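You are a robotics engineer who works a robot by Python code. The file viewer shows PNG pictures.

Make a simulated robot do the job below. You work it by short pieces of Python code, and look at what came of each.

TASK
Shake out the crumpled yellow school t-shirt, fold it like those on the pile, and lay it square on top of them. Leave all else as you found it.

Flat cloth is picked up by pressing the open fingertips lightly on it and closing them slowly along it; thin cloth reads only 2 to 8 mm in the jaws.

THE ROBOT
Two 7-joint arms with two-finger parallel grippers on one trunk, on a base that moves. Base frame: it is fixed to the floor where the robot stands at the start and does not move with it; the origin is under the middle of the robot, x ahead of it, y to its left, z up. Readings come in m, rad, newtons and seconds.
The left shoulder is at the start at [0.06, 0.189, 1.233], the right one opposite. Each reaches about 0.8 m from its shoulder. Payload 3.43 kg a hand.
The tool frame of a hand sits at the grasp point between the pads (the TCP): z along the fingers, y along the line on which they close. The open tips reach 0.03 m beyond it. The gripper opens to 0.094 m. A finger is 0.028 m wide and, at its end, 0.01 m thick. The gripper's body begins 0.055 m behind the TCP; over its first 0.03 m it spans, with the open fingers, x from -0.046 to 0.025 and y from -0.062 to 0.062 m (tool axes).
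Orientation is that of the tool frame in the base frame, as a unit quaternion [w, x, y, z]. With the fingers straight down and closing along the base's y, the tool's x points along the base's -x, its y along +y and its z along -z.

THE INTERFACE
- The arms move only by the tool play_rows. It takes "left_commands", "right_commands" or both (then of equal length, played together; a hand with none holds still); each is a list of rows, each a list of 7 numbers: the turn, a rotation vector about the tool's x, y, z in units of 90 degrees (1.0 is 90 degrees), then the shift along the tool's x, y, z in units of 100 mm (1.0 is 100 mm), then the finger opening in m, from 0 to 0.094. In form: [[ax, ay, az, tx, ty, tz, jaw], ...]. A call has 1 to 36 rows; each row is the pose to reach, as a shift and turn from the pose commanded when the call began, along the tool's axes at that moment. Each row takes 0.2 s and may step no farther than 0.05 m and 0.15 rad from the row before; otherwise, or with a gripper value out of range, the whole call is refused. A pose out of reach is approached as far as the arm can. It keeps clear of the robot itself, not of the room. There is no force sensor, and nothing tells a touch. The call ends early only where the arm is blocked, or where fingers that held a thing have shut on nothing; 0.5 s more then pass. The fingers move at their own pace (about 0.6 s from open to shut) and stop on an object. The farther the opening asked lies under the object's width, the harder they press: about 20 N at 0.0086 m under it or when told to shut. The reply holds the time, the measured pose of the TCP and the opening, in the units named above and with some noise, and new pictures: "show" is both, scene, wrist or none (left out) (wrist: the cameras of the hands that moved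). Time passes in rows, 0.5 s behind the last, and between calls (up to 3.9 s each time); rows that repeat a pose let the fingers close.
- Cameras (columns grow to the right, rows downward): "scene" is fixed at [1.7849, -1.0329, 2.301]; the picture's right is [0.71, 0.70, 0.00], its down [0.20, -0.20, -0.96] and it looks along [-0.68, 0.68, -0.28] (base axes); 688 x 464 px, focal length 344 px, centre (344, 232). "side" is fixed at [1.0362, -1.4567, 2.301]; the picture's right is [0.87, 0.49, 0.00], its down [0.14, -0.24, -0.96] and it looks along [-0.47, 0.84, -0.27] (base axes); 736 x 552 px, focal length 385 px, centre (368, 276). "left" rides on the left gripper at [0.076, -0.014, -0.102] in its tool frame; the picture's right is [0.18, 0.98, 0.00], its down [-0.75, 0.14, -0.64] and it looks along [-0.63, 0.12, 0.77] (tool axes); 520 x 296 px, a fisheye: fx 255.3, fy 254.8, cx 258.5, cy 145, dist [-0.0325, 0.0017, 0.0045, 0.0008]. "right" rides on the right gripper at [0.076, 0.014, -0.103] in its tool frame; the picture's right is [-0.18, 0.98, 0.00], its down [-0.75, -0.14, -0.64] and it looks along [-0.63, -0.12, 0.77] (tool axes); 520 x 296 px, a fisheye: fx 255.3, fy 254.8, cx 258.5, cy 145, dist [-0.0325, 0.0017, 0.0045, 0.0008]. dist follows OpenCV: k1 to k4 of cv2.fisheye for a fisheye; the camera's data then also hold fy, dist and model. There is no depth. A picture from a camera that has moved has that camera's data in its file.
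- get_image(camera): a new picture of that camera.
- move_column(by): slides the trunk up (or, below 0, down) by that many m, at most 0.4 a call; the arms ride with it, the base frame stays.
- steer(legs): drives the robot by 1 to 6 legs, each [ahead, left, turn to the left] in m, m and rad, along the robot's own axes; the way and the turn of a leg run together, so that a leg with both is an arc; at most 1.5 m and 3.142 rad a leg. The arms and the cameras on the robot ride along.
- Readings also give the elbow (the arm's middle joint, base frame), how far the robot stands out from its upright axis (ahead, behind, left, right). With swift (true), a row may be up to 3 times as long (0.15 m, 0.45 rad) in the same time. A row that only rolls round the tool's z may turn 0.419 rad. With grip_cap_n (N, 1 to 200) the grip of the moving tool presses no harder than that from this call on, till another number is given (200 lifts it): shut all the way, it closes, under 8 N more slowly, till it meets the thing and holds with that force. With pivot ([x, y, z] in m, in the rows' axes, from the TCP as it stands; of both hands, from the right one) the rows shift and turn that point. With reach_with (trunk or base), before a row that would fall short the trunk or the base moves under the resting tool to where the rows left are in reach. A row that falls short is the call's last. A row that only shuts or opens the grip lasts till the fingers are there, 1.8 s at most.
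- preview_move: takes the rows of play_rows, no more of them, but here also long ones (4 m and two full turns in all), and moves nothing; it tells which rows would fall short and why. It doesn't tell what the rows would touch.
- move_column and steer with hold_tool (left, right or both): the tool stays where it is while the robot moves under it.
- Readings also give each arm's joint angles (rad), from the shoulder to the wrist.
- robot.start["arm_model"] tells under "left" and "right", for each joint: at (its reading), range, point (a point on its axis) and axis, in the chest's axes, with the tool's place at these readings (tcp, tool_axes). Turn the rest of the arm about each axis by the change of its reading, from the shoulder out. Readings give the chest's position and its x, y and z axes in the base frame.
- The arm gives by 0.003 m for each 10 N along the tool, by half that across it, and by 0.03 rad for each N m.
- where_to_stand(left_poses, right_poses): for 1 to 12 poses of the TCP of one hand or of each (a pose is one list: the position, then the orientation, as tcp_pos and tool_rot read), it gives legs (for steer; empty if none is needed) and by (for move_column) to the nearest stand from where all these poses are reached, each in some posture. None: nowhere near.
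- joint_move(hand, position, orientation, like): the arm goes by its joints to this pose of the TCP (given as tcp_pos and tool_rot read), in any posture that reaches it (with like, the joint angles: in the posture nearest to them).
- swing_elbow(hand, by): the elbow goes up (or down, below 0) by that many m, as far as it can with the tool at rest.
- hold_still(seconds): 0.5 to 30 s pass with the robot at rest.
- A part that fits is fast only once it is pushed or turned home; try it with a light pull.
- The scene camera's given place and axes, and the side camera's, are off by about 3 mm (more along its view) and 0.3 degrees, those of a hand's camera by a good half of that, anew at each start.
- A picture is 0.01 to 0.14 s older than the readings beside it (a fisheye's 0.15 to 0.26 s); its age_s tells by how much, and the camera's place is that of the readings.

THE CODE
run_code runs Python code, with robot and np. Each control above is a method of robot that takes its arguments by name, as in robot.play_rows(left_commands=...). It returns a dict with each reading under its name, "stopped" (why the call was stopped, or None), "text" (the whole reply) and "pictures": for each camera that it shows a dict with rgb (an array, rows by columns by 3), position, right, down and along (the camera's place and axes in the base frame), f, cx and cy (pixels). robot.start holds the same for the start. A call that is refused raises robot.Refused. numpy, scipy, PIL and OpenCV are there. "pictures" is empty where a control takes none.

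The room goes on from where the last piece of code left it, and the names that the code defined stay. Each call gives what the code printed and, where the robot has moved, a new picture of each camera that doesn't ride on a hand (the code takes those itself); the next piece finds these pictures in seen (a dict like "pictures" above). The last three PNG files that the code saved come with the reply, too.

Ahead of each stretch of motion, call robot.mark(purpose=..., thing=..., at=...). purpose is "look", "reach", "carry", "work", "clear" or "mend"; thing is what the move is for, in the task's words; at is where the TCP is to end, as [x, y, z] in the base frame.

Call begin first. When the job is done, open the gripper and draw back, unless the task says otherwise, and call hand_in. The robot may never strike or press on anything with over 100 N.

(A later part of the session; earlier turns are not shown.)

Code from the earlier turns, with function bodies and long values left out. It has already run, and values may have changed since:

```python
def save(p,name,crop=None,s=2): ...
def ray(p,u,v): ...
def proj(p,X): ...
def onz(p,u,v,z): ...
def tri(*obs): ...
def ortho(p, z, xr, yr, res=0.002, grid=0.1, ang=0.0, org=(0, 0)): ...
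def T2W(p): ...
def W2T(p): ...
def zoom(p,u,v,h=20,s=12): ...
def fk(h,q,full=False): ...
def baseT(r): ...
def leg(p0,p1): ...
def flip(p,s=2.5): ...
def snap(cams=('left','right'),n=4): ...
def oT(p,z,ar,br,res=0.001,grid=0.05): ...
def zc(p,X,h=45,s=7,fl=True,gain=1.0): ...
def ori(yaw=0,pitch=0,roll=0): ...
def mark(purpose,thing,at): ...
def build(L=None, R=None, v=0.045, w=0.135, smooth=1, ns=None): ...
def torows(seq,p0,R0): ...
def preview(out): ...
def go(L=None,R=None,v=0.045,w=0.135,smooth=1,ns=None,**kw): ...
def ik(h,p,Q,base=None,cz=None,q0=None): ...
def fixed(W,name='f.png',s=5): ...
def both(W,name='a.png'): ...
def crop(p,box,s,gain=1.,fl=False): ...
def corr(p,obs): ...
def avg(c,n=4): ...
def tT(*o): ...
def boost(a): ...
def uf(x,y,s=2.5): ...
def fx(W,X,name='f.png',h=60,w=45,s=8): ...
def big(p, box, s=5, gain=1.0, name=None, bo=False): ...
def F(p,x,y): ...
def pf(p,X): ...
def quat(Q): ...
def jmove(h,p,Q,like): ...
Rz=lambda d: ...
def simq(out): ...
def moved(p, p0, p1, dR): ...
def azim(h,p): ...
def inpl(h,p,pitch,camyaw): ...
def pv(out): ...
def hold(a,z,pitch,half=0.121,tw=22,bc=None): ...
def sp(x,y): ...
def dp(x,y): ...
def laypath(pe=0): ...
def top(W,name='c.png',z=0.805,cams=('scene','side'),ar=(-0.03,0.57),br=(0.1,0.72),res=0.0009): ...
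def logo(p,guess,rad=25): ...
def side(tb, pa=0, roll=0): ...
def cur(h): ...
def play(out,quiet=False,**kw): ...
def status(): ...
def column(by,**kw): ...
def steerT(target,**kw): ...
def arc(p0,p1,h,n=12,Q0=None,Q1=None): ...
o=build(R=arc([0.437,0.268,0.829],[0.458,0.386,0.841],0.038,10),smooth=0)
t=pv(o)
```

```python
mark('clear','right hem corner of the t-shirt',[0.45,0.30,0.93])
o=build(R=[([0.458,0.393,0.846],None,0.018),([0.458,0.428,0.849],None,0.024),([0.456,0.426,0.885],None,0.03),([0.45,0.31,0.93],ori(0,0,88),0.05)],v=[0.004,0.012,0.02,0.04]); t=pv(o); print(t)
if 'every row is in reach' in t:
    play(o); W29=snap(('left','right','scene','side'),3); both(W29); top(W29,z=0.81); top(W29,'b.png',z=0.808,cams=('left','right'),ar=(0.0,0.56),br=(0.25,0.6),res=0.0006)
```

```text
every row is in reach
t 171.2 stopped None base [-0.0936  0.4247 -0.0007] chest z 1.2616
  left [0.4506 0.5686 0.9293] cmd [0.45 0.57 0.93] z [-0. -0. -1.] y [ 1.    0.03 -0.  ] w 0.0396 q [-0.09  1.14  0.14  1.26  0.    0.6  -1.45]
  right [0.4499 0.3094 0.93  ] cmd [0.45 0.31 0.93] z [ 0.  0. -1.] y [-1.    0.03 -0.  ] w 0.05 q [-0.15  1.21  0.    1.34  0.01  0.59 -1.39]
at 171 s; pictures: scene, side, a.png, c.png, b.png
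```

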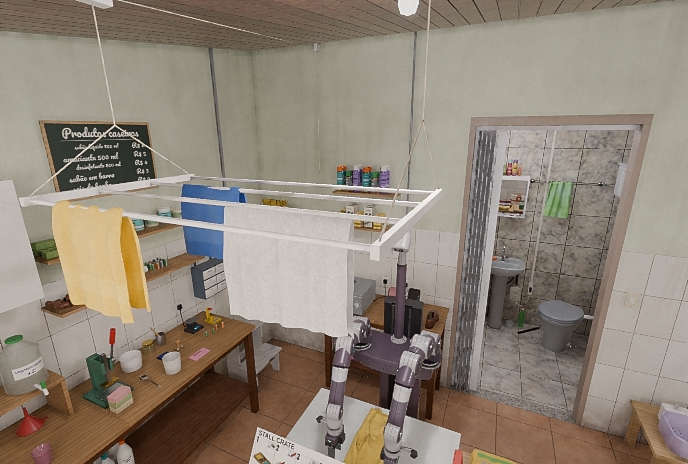

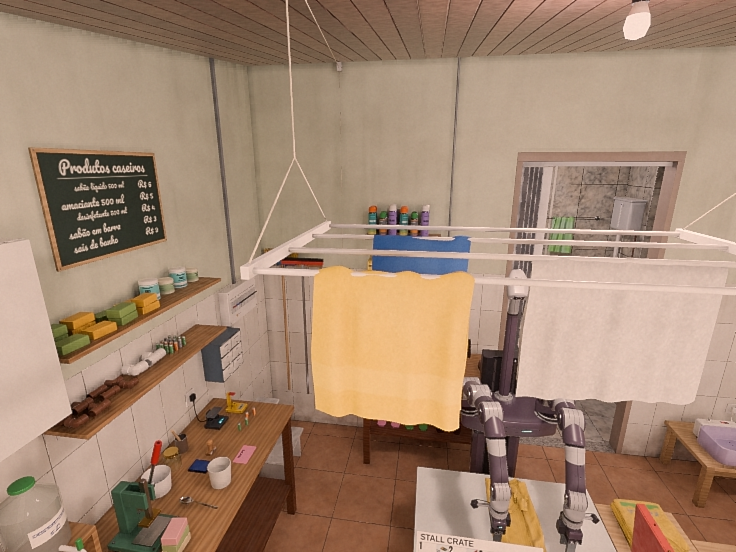

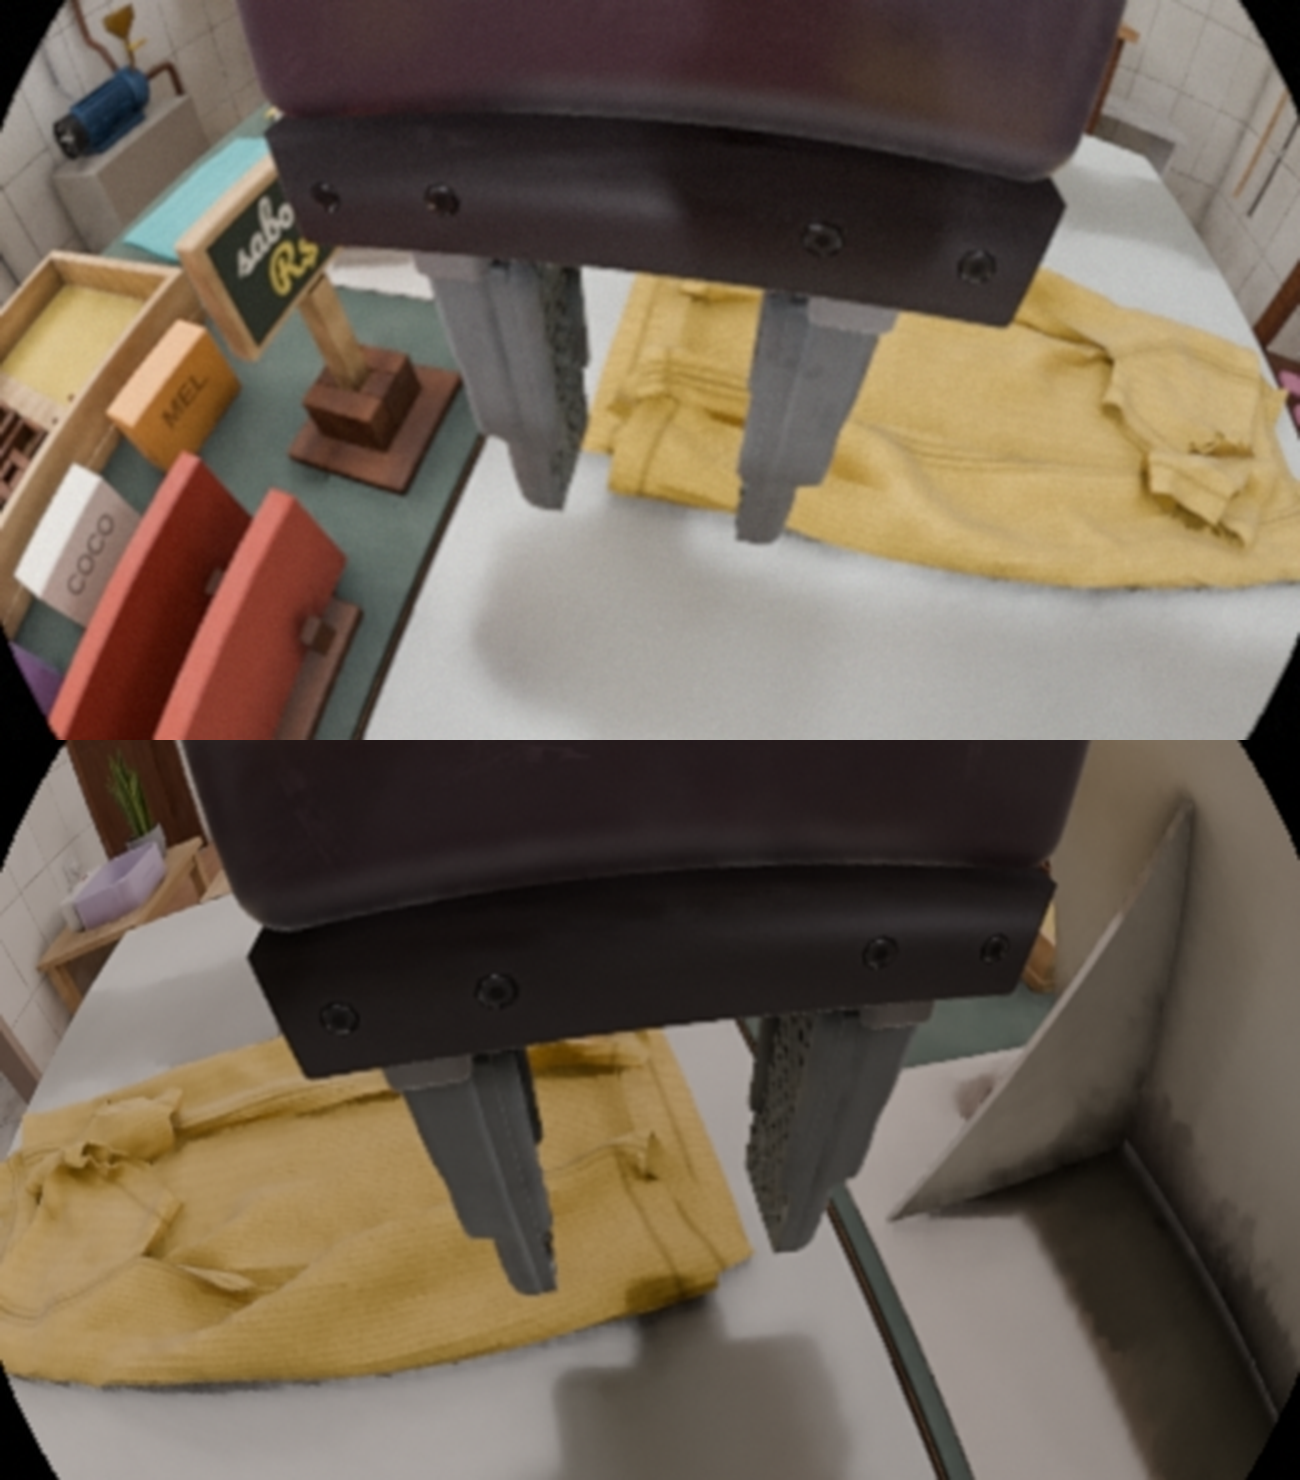

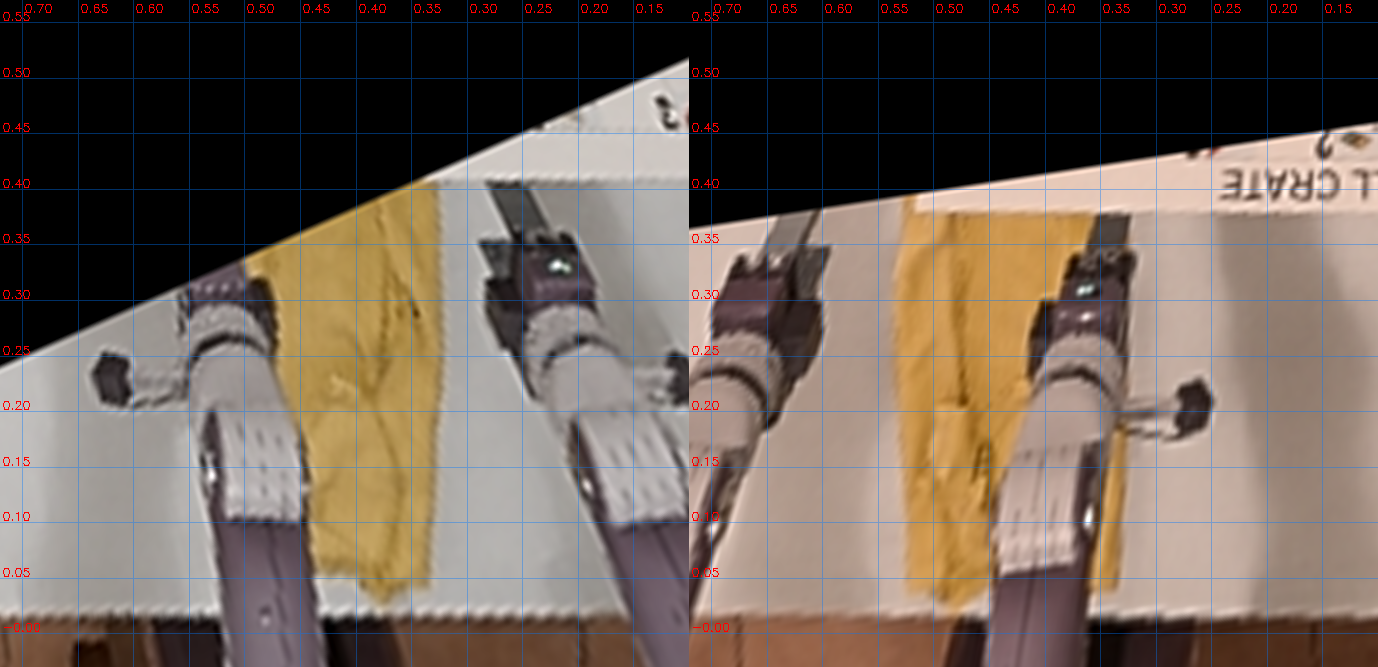

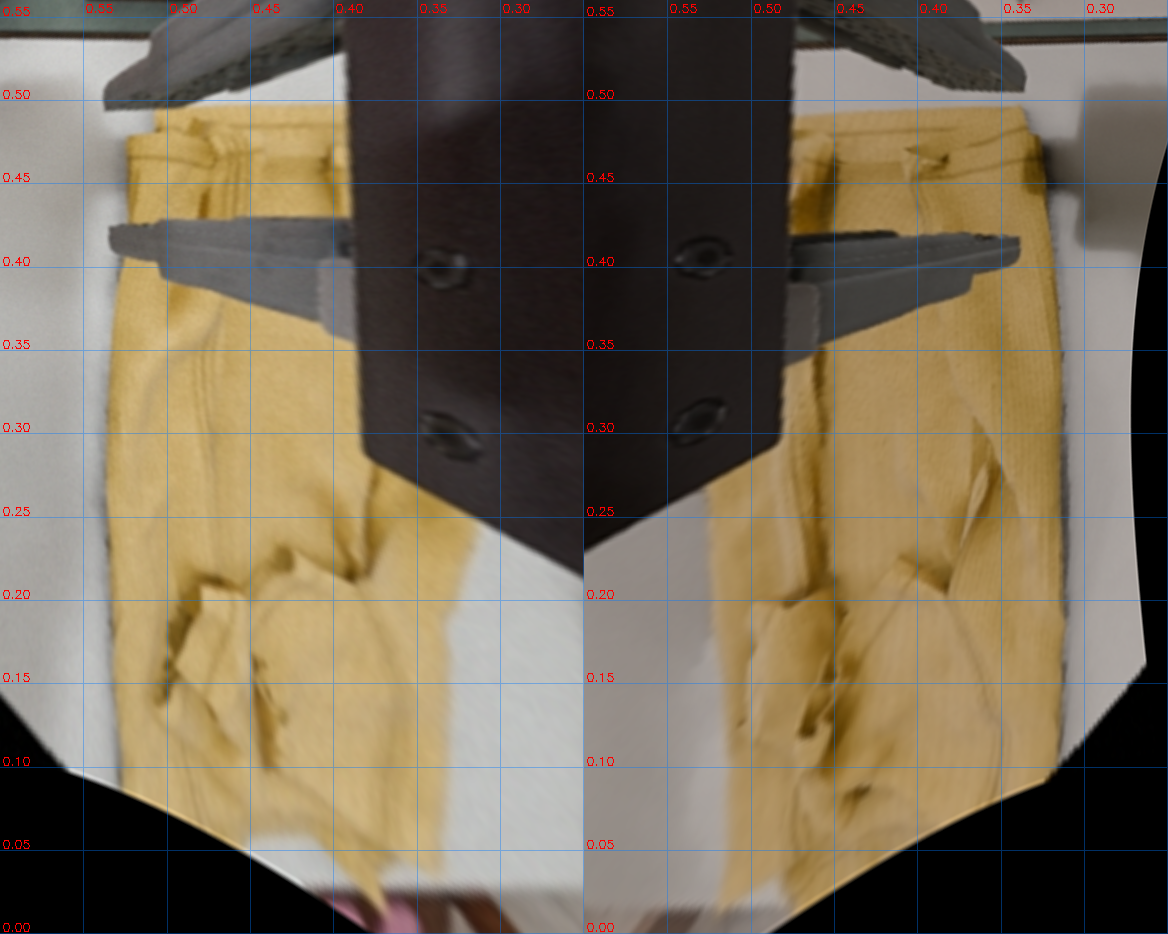

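```python
QLh,QRh=ori(0,-3,-90),ori(0,-3,90)
def pinch_rows(a_in,op,b,z,Q,sgn,n=7):
    # the finger on the cloth (face at a_in) stays nearly still; the other sweeps in. sgn=+1: the sweeping finger is on the far side
    out=[]
    for j in np.linspace(op,0.008,n)[1:]: out.append(([a_in+sgn*(j/2+0.004*(1-j/op)),b,z],Q,j))
    return out+[(None,None,0.0),(None,None,0.0)]
op=0.05; ai=0.453
Lw=[([ai+op/2,0.497,0.865],QLh,op),([ai+op/2,0.497,0.828],)]+pinch_rows(ai,op,0.497,0.828,QLh,1)
Rw=[([ai+op/2,0.356,0.865],QRh,op),([ai+op/2,0.356,0.828],)]+pinch_rows(ai,op,0.356,0.828,QRh,1)
o=build(Lw,Rw,v=[0.035,0.012]+[.04]*8,smooth=0); t=pv(o); print(t)
if 'every row is in reach' in t:
    mark('reach','hem of the t-shirt',[0.46,0.356,0.828]); play(o); W30=snap(('left','right'),2); both(W30)
```

```text
every row is in reach
t 174.9 stopped None base [-0.0936  0.4247 -0.0007] chest z 1.2617
  left [0.4622 0.4952 0.8305] cmd [0.4604 0.497  0.828 ] z [-0.05 -0.01 -1.  ] y [ 1.   -0.   -0.05] w 0.0056 q [-0.23  1.59  0.04  0.79  0.02  0.77 -1.36]
  right [0.4622 0.3558 0.8306] cmd [0.4604 0.356  0.828 ] z [-0.05  0.   -1.  ] y [-1.   -0.    0.05] w 0.0056 q [-0.23  1.63 -0.06  0.86  0.02  0.75 -1.35]
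at 175 s; pictures: scene, side, a.png
```

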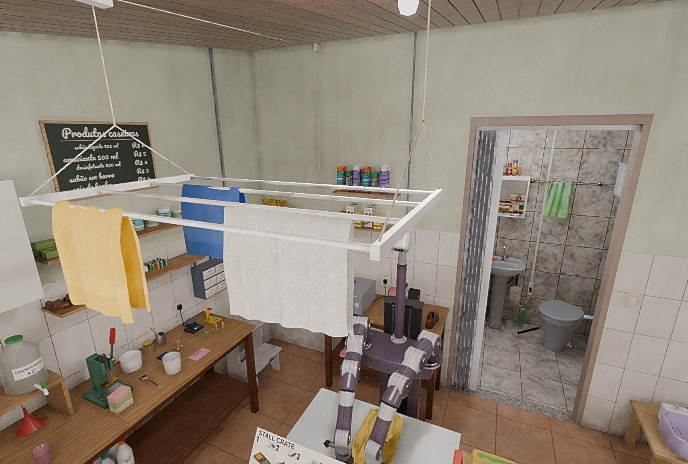

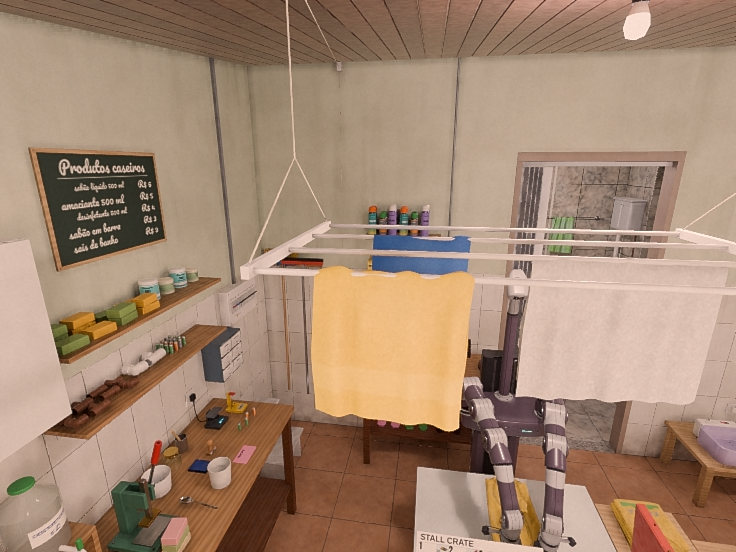

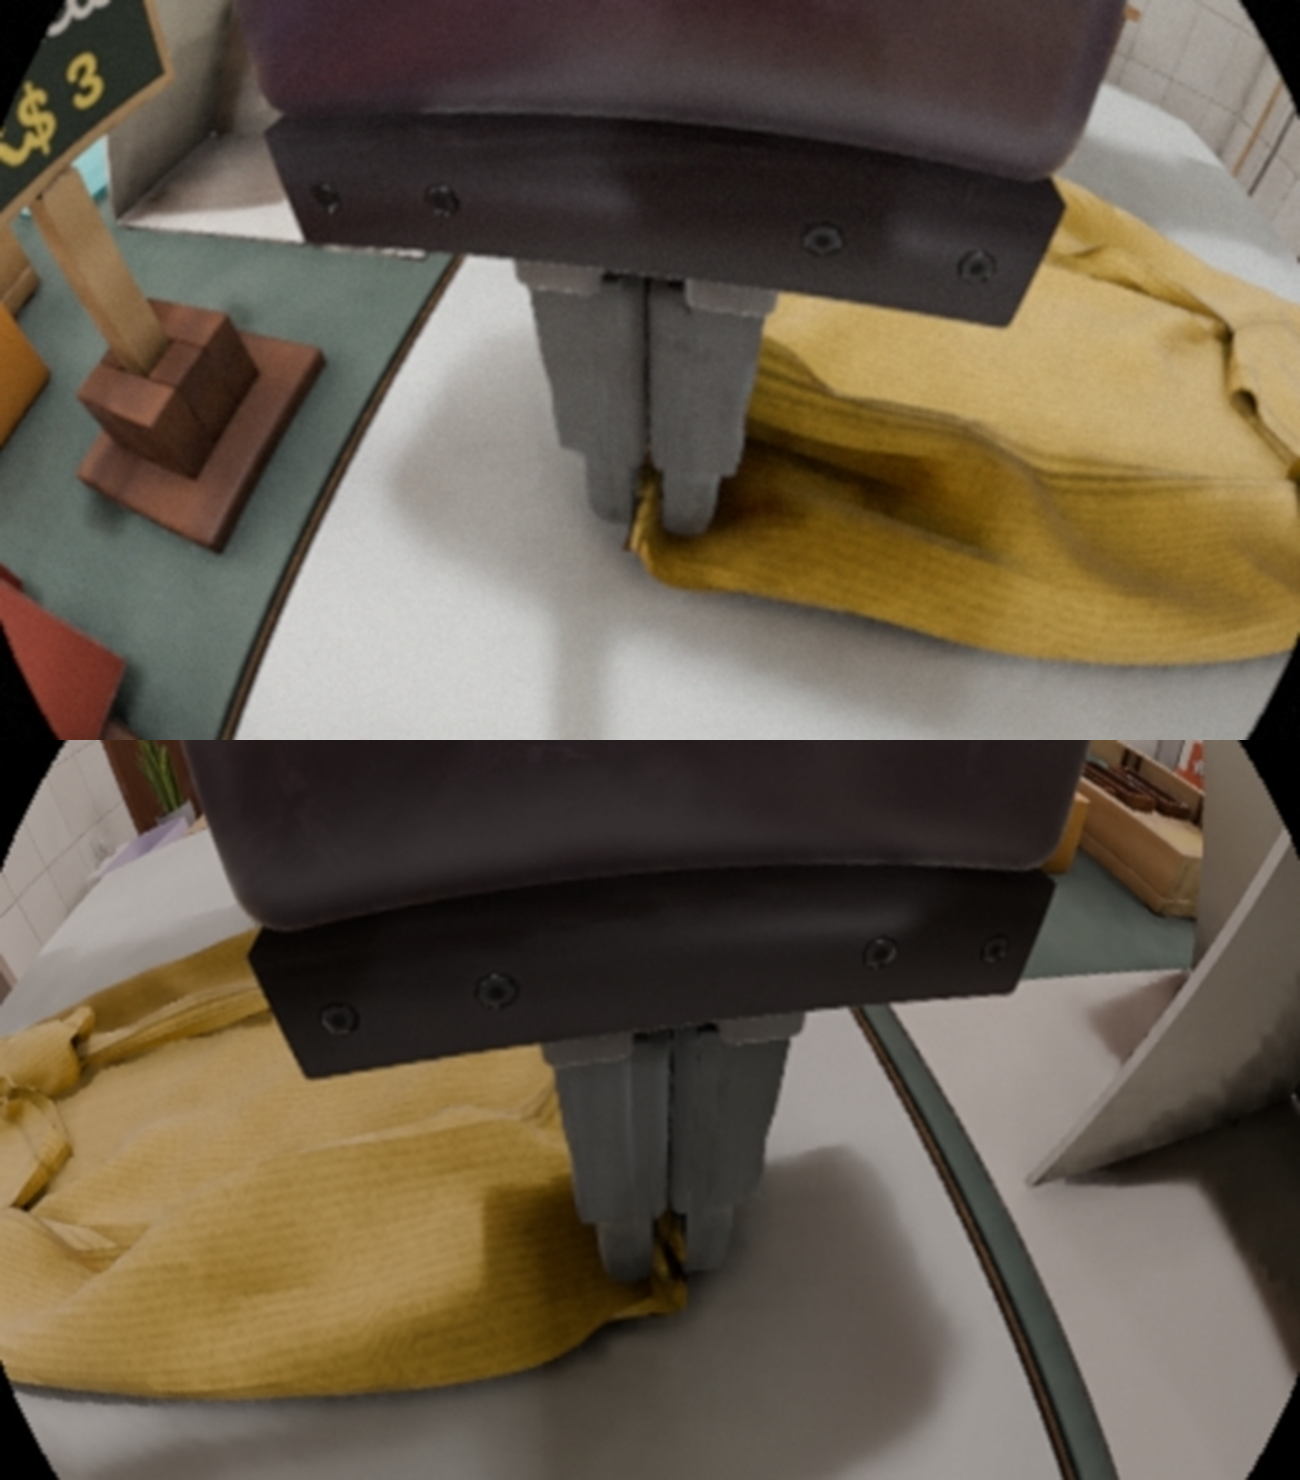

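```python
def pair(a,z,pitch=0,bl=0.497,br=0.356,jaw=None): return ([a,bl,z],ori(0,pitch,-90),jaw),([a,br,z],ori(0,pitch,90),jaw)
def go2(seq,**kw): return build([s[0] for s in seq],[s[1] for s in seq],**kw)
seq=[pair(0.452,0.855,-2),pair(0.42,0.90),pair(0.375,0.935),pair(0.325,0.953)]
o=go2(seq,v=[0.013,0.02,0.025,0.025]); t=pv(o); print(t)
if 'every row is in reach' in t:
    mark('work','fold the t-shirt in half, hem to collar',[0.08,0.356,0.858]); play(o); W31=snap(('left','right','scene','side'),2); both(W31); fx(W31,[0.25,0.43,0.88],h=40,w=40,s=9)
```

```text
every row is in reach
t 177.8 stopped None base [-0.0936  0.4247 -0.0007] chest z 1.264
  left [0.3253 0.4961 0.953 ] cmd [0.325 0.497 0.953] z [-0. -0. -1.] y [ 1. -0. -0.] w 0.0048 q [-0.31  0.82  0.29  1.76  0.02  0.27 -1.28]
  right [0.3253 0.356  0.9532] cmd [0.325 0.356 0.953] z [-0. -0. -1.] y [-1. -0.  0.] w 0.0052 q [-0.32  0.81  0.32  1.74 -0.01  0.27 -1.24]
scene crop origin 335 392 scale 9
side crop origin 475 464 scale 9
at 178 s; pictures: scene, side, a.png, f.png
```

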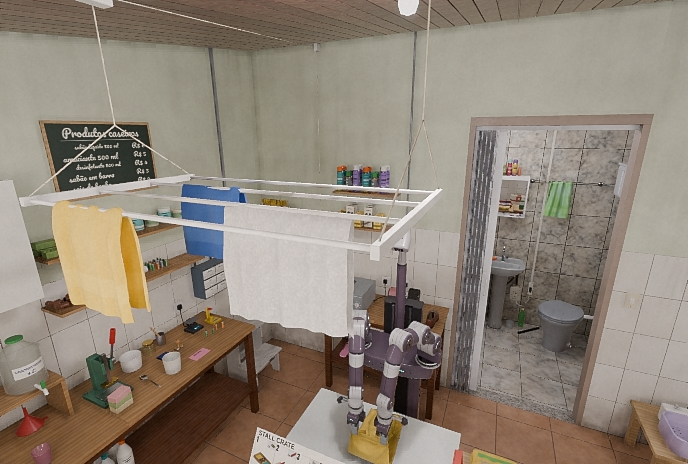

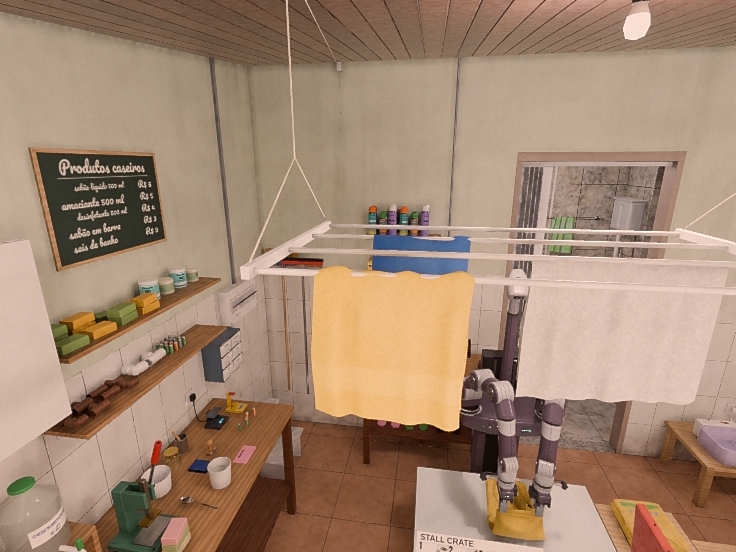

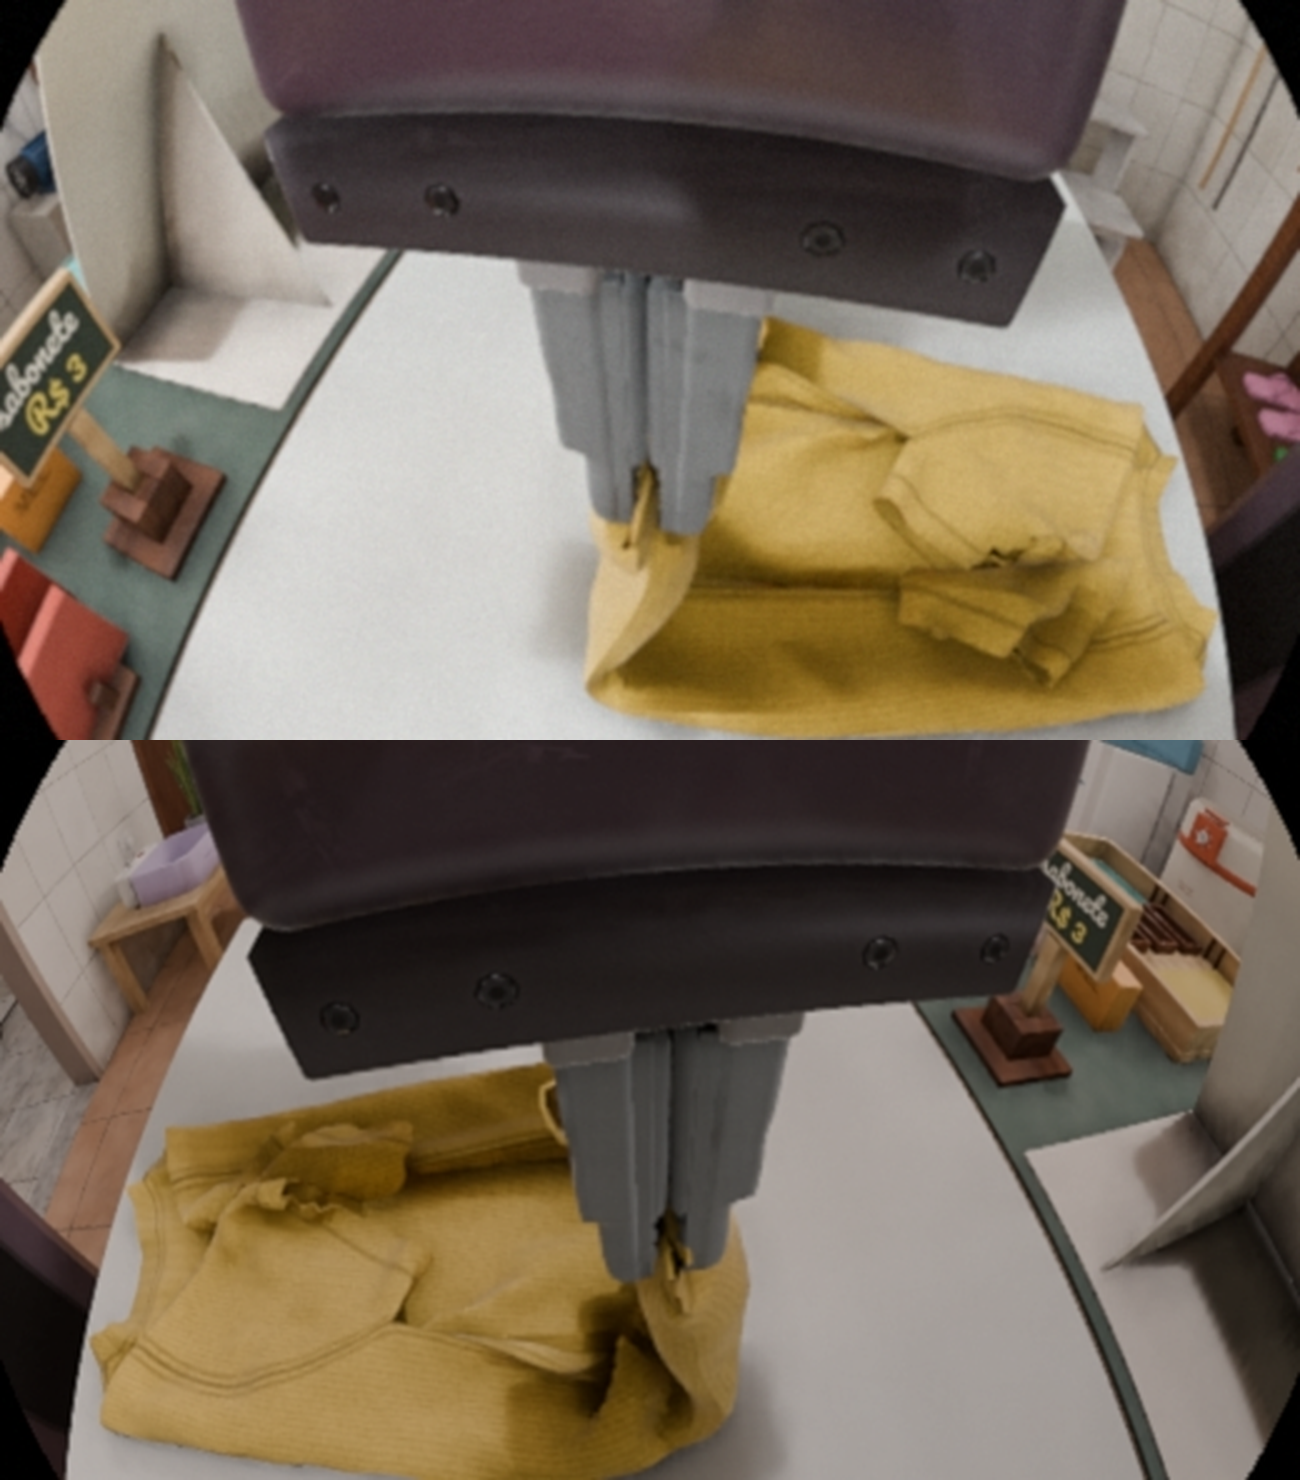

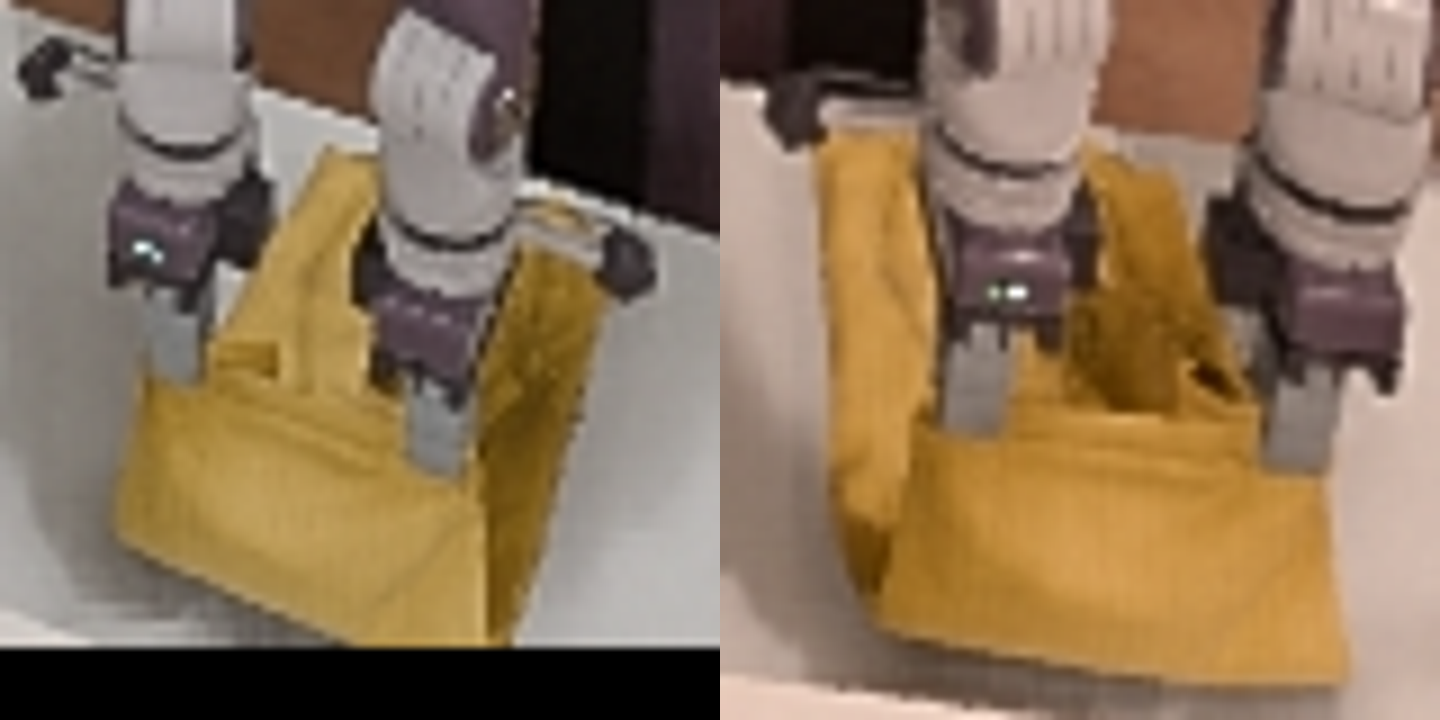

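```python
steerT([-0.215,0.4255,0.0])
seq=[pair(0.16,0.935),pair(0.115,0.90),pair(0.086,0.866)]
o=go2(seq,v=[0.022,0.02,0.015]); t=pv(o); print(t)
if 'every row is in reach' in t:
    play(o); W32=snap(('left','right','scene','side'),3); both(W32); top(W32,z=0.82,ar=(-0.03,0.35),br=(0.24,0.62),res=0.00055); top(W32,'b.png',z=0.815,cams=('left','right'),ar=(-0.03,0.35),br=(0.24,0.62),res=0.00055)
```

```text
t 179.6 stopped None base [-0.2133  0.4252  0.0003] chest z 1.2639
  left [0.2014 0.4967 0.9533] cmd None z [-0. -0. -1.] y [ 1. -0. -0.] w 0.0048 q [-0.32  0.82  0.29  1.76  0.    0.26 -1.26]
  right [0.2019 0.3567 0.9541] cmd None z [ 0. -0. -1.] y [-1. -0. -0.] w 0.0052 q [-0.32  0.81  0.32  1.74 -0.01  0.27 -1.24]
every row is in reach
t 181.8 stopped None base [-0.2132  0.4252  0.0003] chest z 1.2672
  left [0.0876 0.4968 0.8655] cmd [0.086 0.497 0.866] z [-0. -0. -1.] y [ 1. -0. -0.] w 0.0048 q [-0.44  0.9   0.59  1.83 -0.02 -0.18 -1.11]
  right [0.0874 0.3561 0.8647] cmd [0.086 0.356 0.866] z [-0. -0. -1.] y [-1. -0.  0.] w 0.0052 q [-0.46  0.95  0.51  1.88  0.01 -0.2  -1.12]
at 182 s; pictures: scene, side, a.png, c.png, b.png
```

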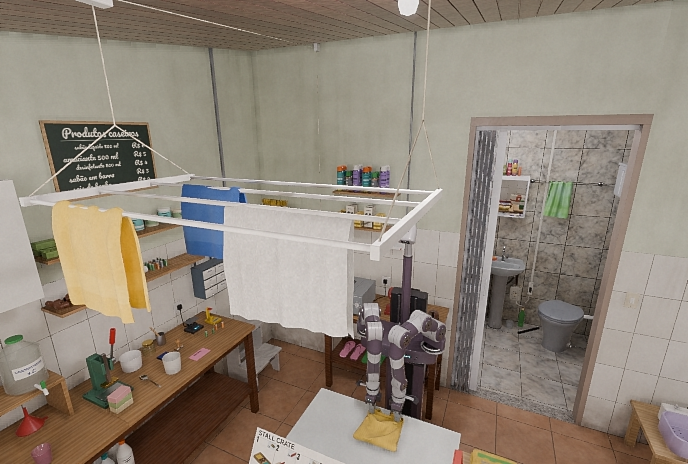

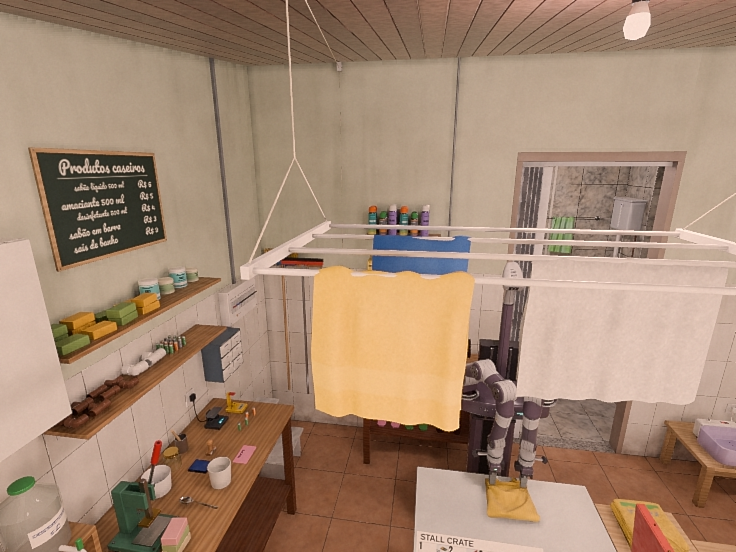

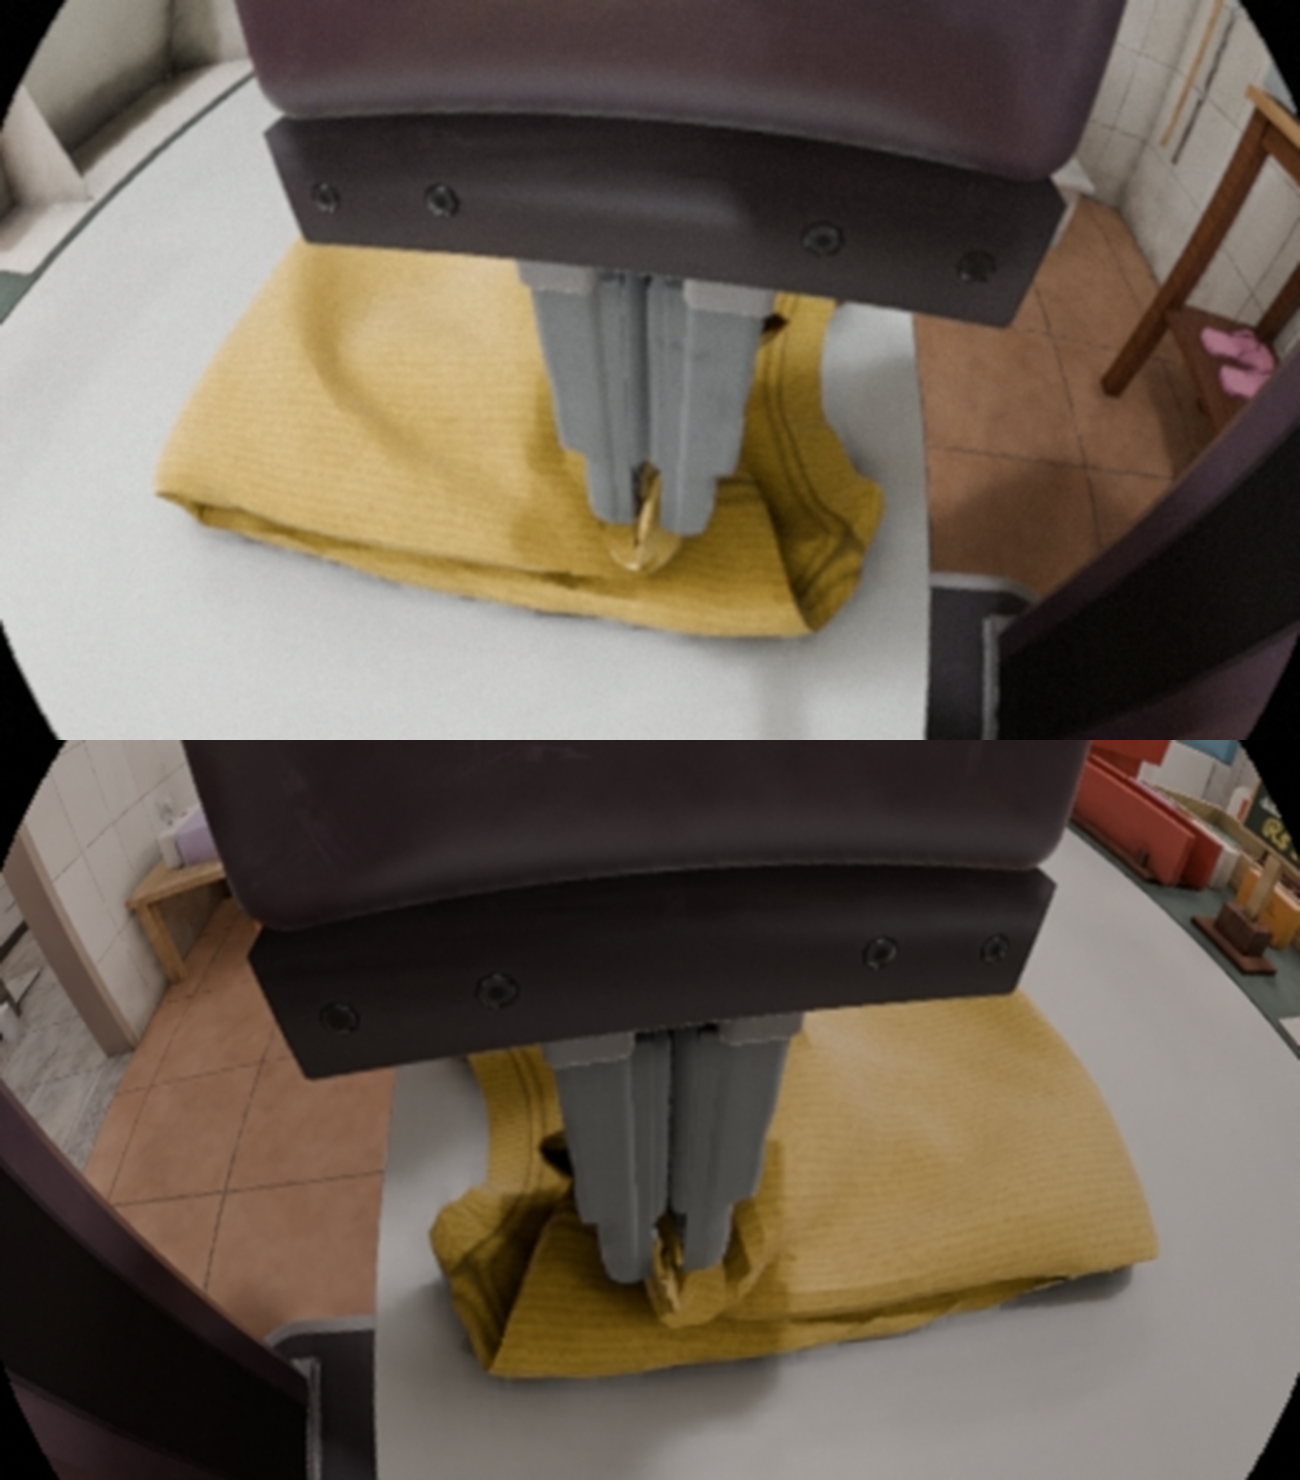

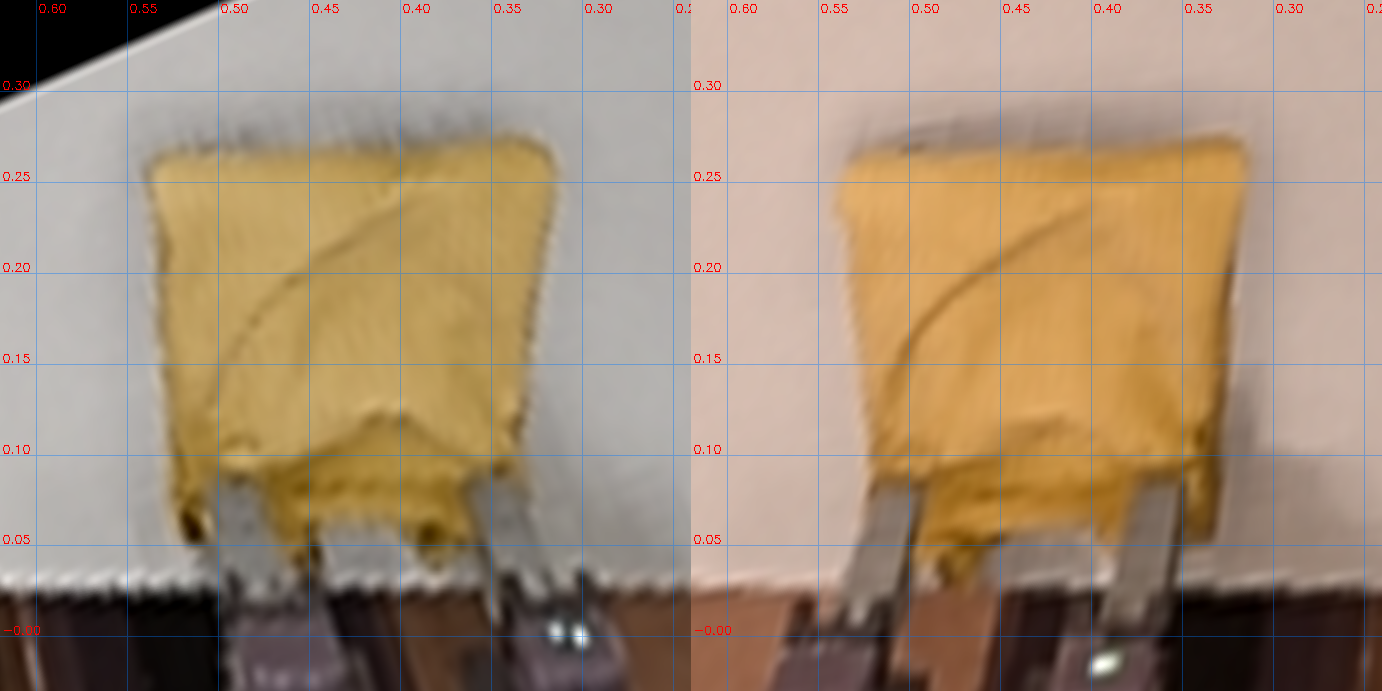

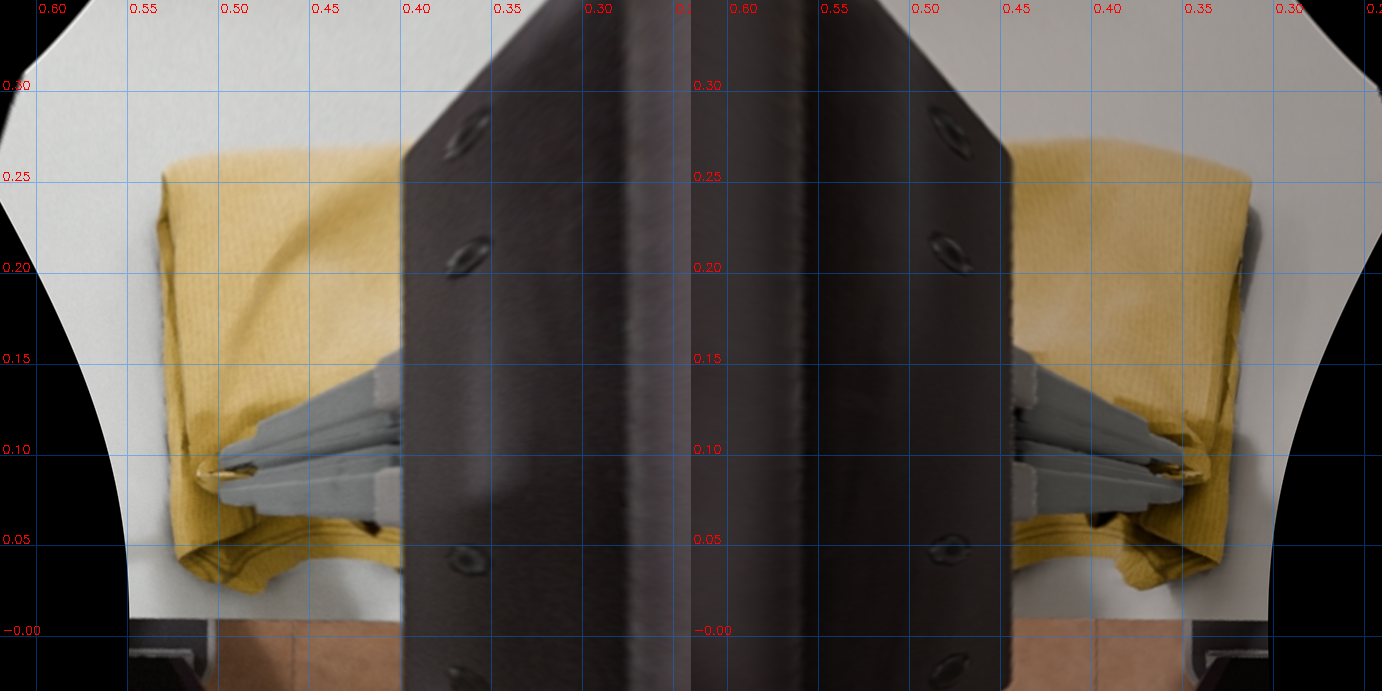

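```python
mark('mend','open the half fold to narrow the t-shirt at mid length',[0.462,0.356,0.836])
o=go2([pair(0.115,0.905),pair(0.16,0.94),pair(0.205,0.955)],v=0.025); t=pv(o); print(t)
if 'every row is in reach' in t:
    play(o,quiet=True); steerT([-0.096,0.4255,0.0])
    o=go2([pair(0.375,0.935),pair(0.42,0.895),pair(0.452,0.855),pair(0.461,0.837)],v=[0.025,0.025,0.02,0.012]); t=pv(o); print(t)
    if 'every row is in reach' in t:
        play(o); W33=snap(('left','right','scene','side'),3); both(W33); top(W33,z=0.81)
```

```text
every row is in reach
t 185.6 stopped None base [-0.0982  0.4261 -0.0007] chest z 1.2672
  left [0.3248 0.4972 0.9541] cmd None z [-0.  0. -1.] y [ 1. -0. -0.] w 0.0048 q [-0.31  0.8   0.34  1.71 -0.01  0.28 -1.25]
  right [0.3247 0.356  0.9534] cmd None z [-0.  0. -1.] y [-1. -0.  0.] w 0.0052 q [-0.32  0.83  0.29  1.74  0.    0.27 -1.25]
every row is in reach
t 188.3 stopped None base [-0.0983  0.426  -0.0007] chest z 1.2672
  left [0.46   0.4965 0.8384] cmd [0.461 0.497 0.837] z [ 0.  0. -1.] y [ 1. -0.  0.] w 0.0048 q [-0.24  1.53  0.07  0.86 -0.01  0.68 -1.34]
  right [0.4597 0.3556 0.8379] cmd [0.461 0.356 0.837] z [-0.  0. -1.] y [-1. -0.  0.] w 0.0052 q [-0.23  1.55  0.04  0.88  0.    0.67 -1.34]
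at 188 s; pictures: scene, side, a.png, c.png
```

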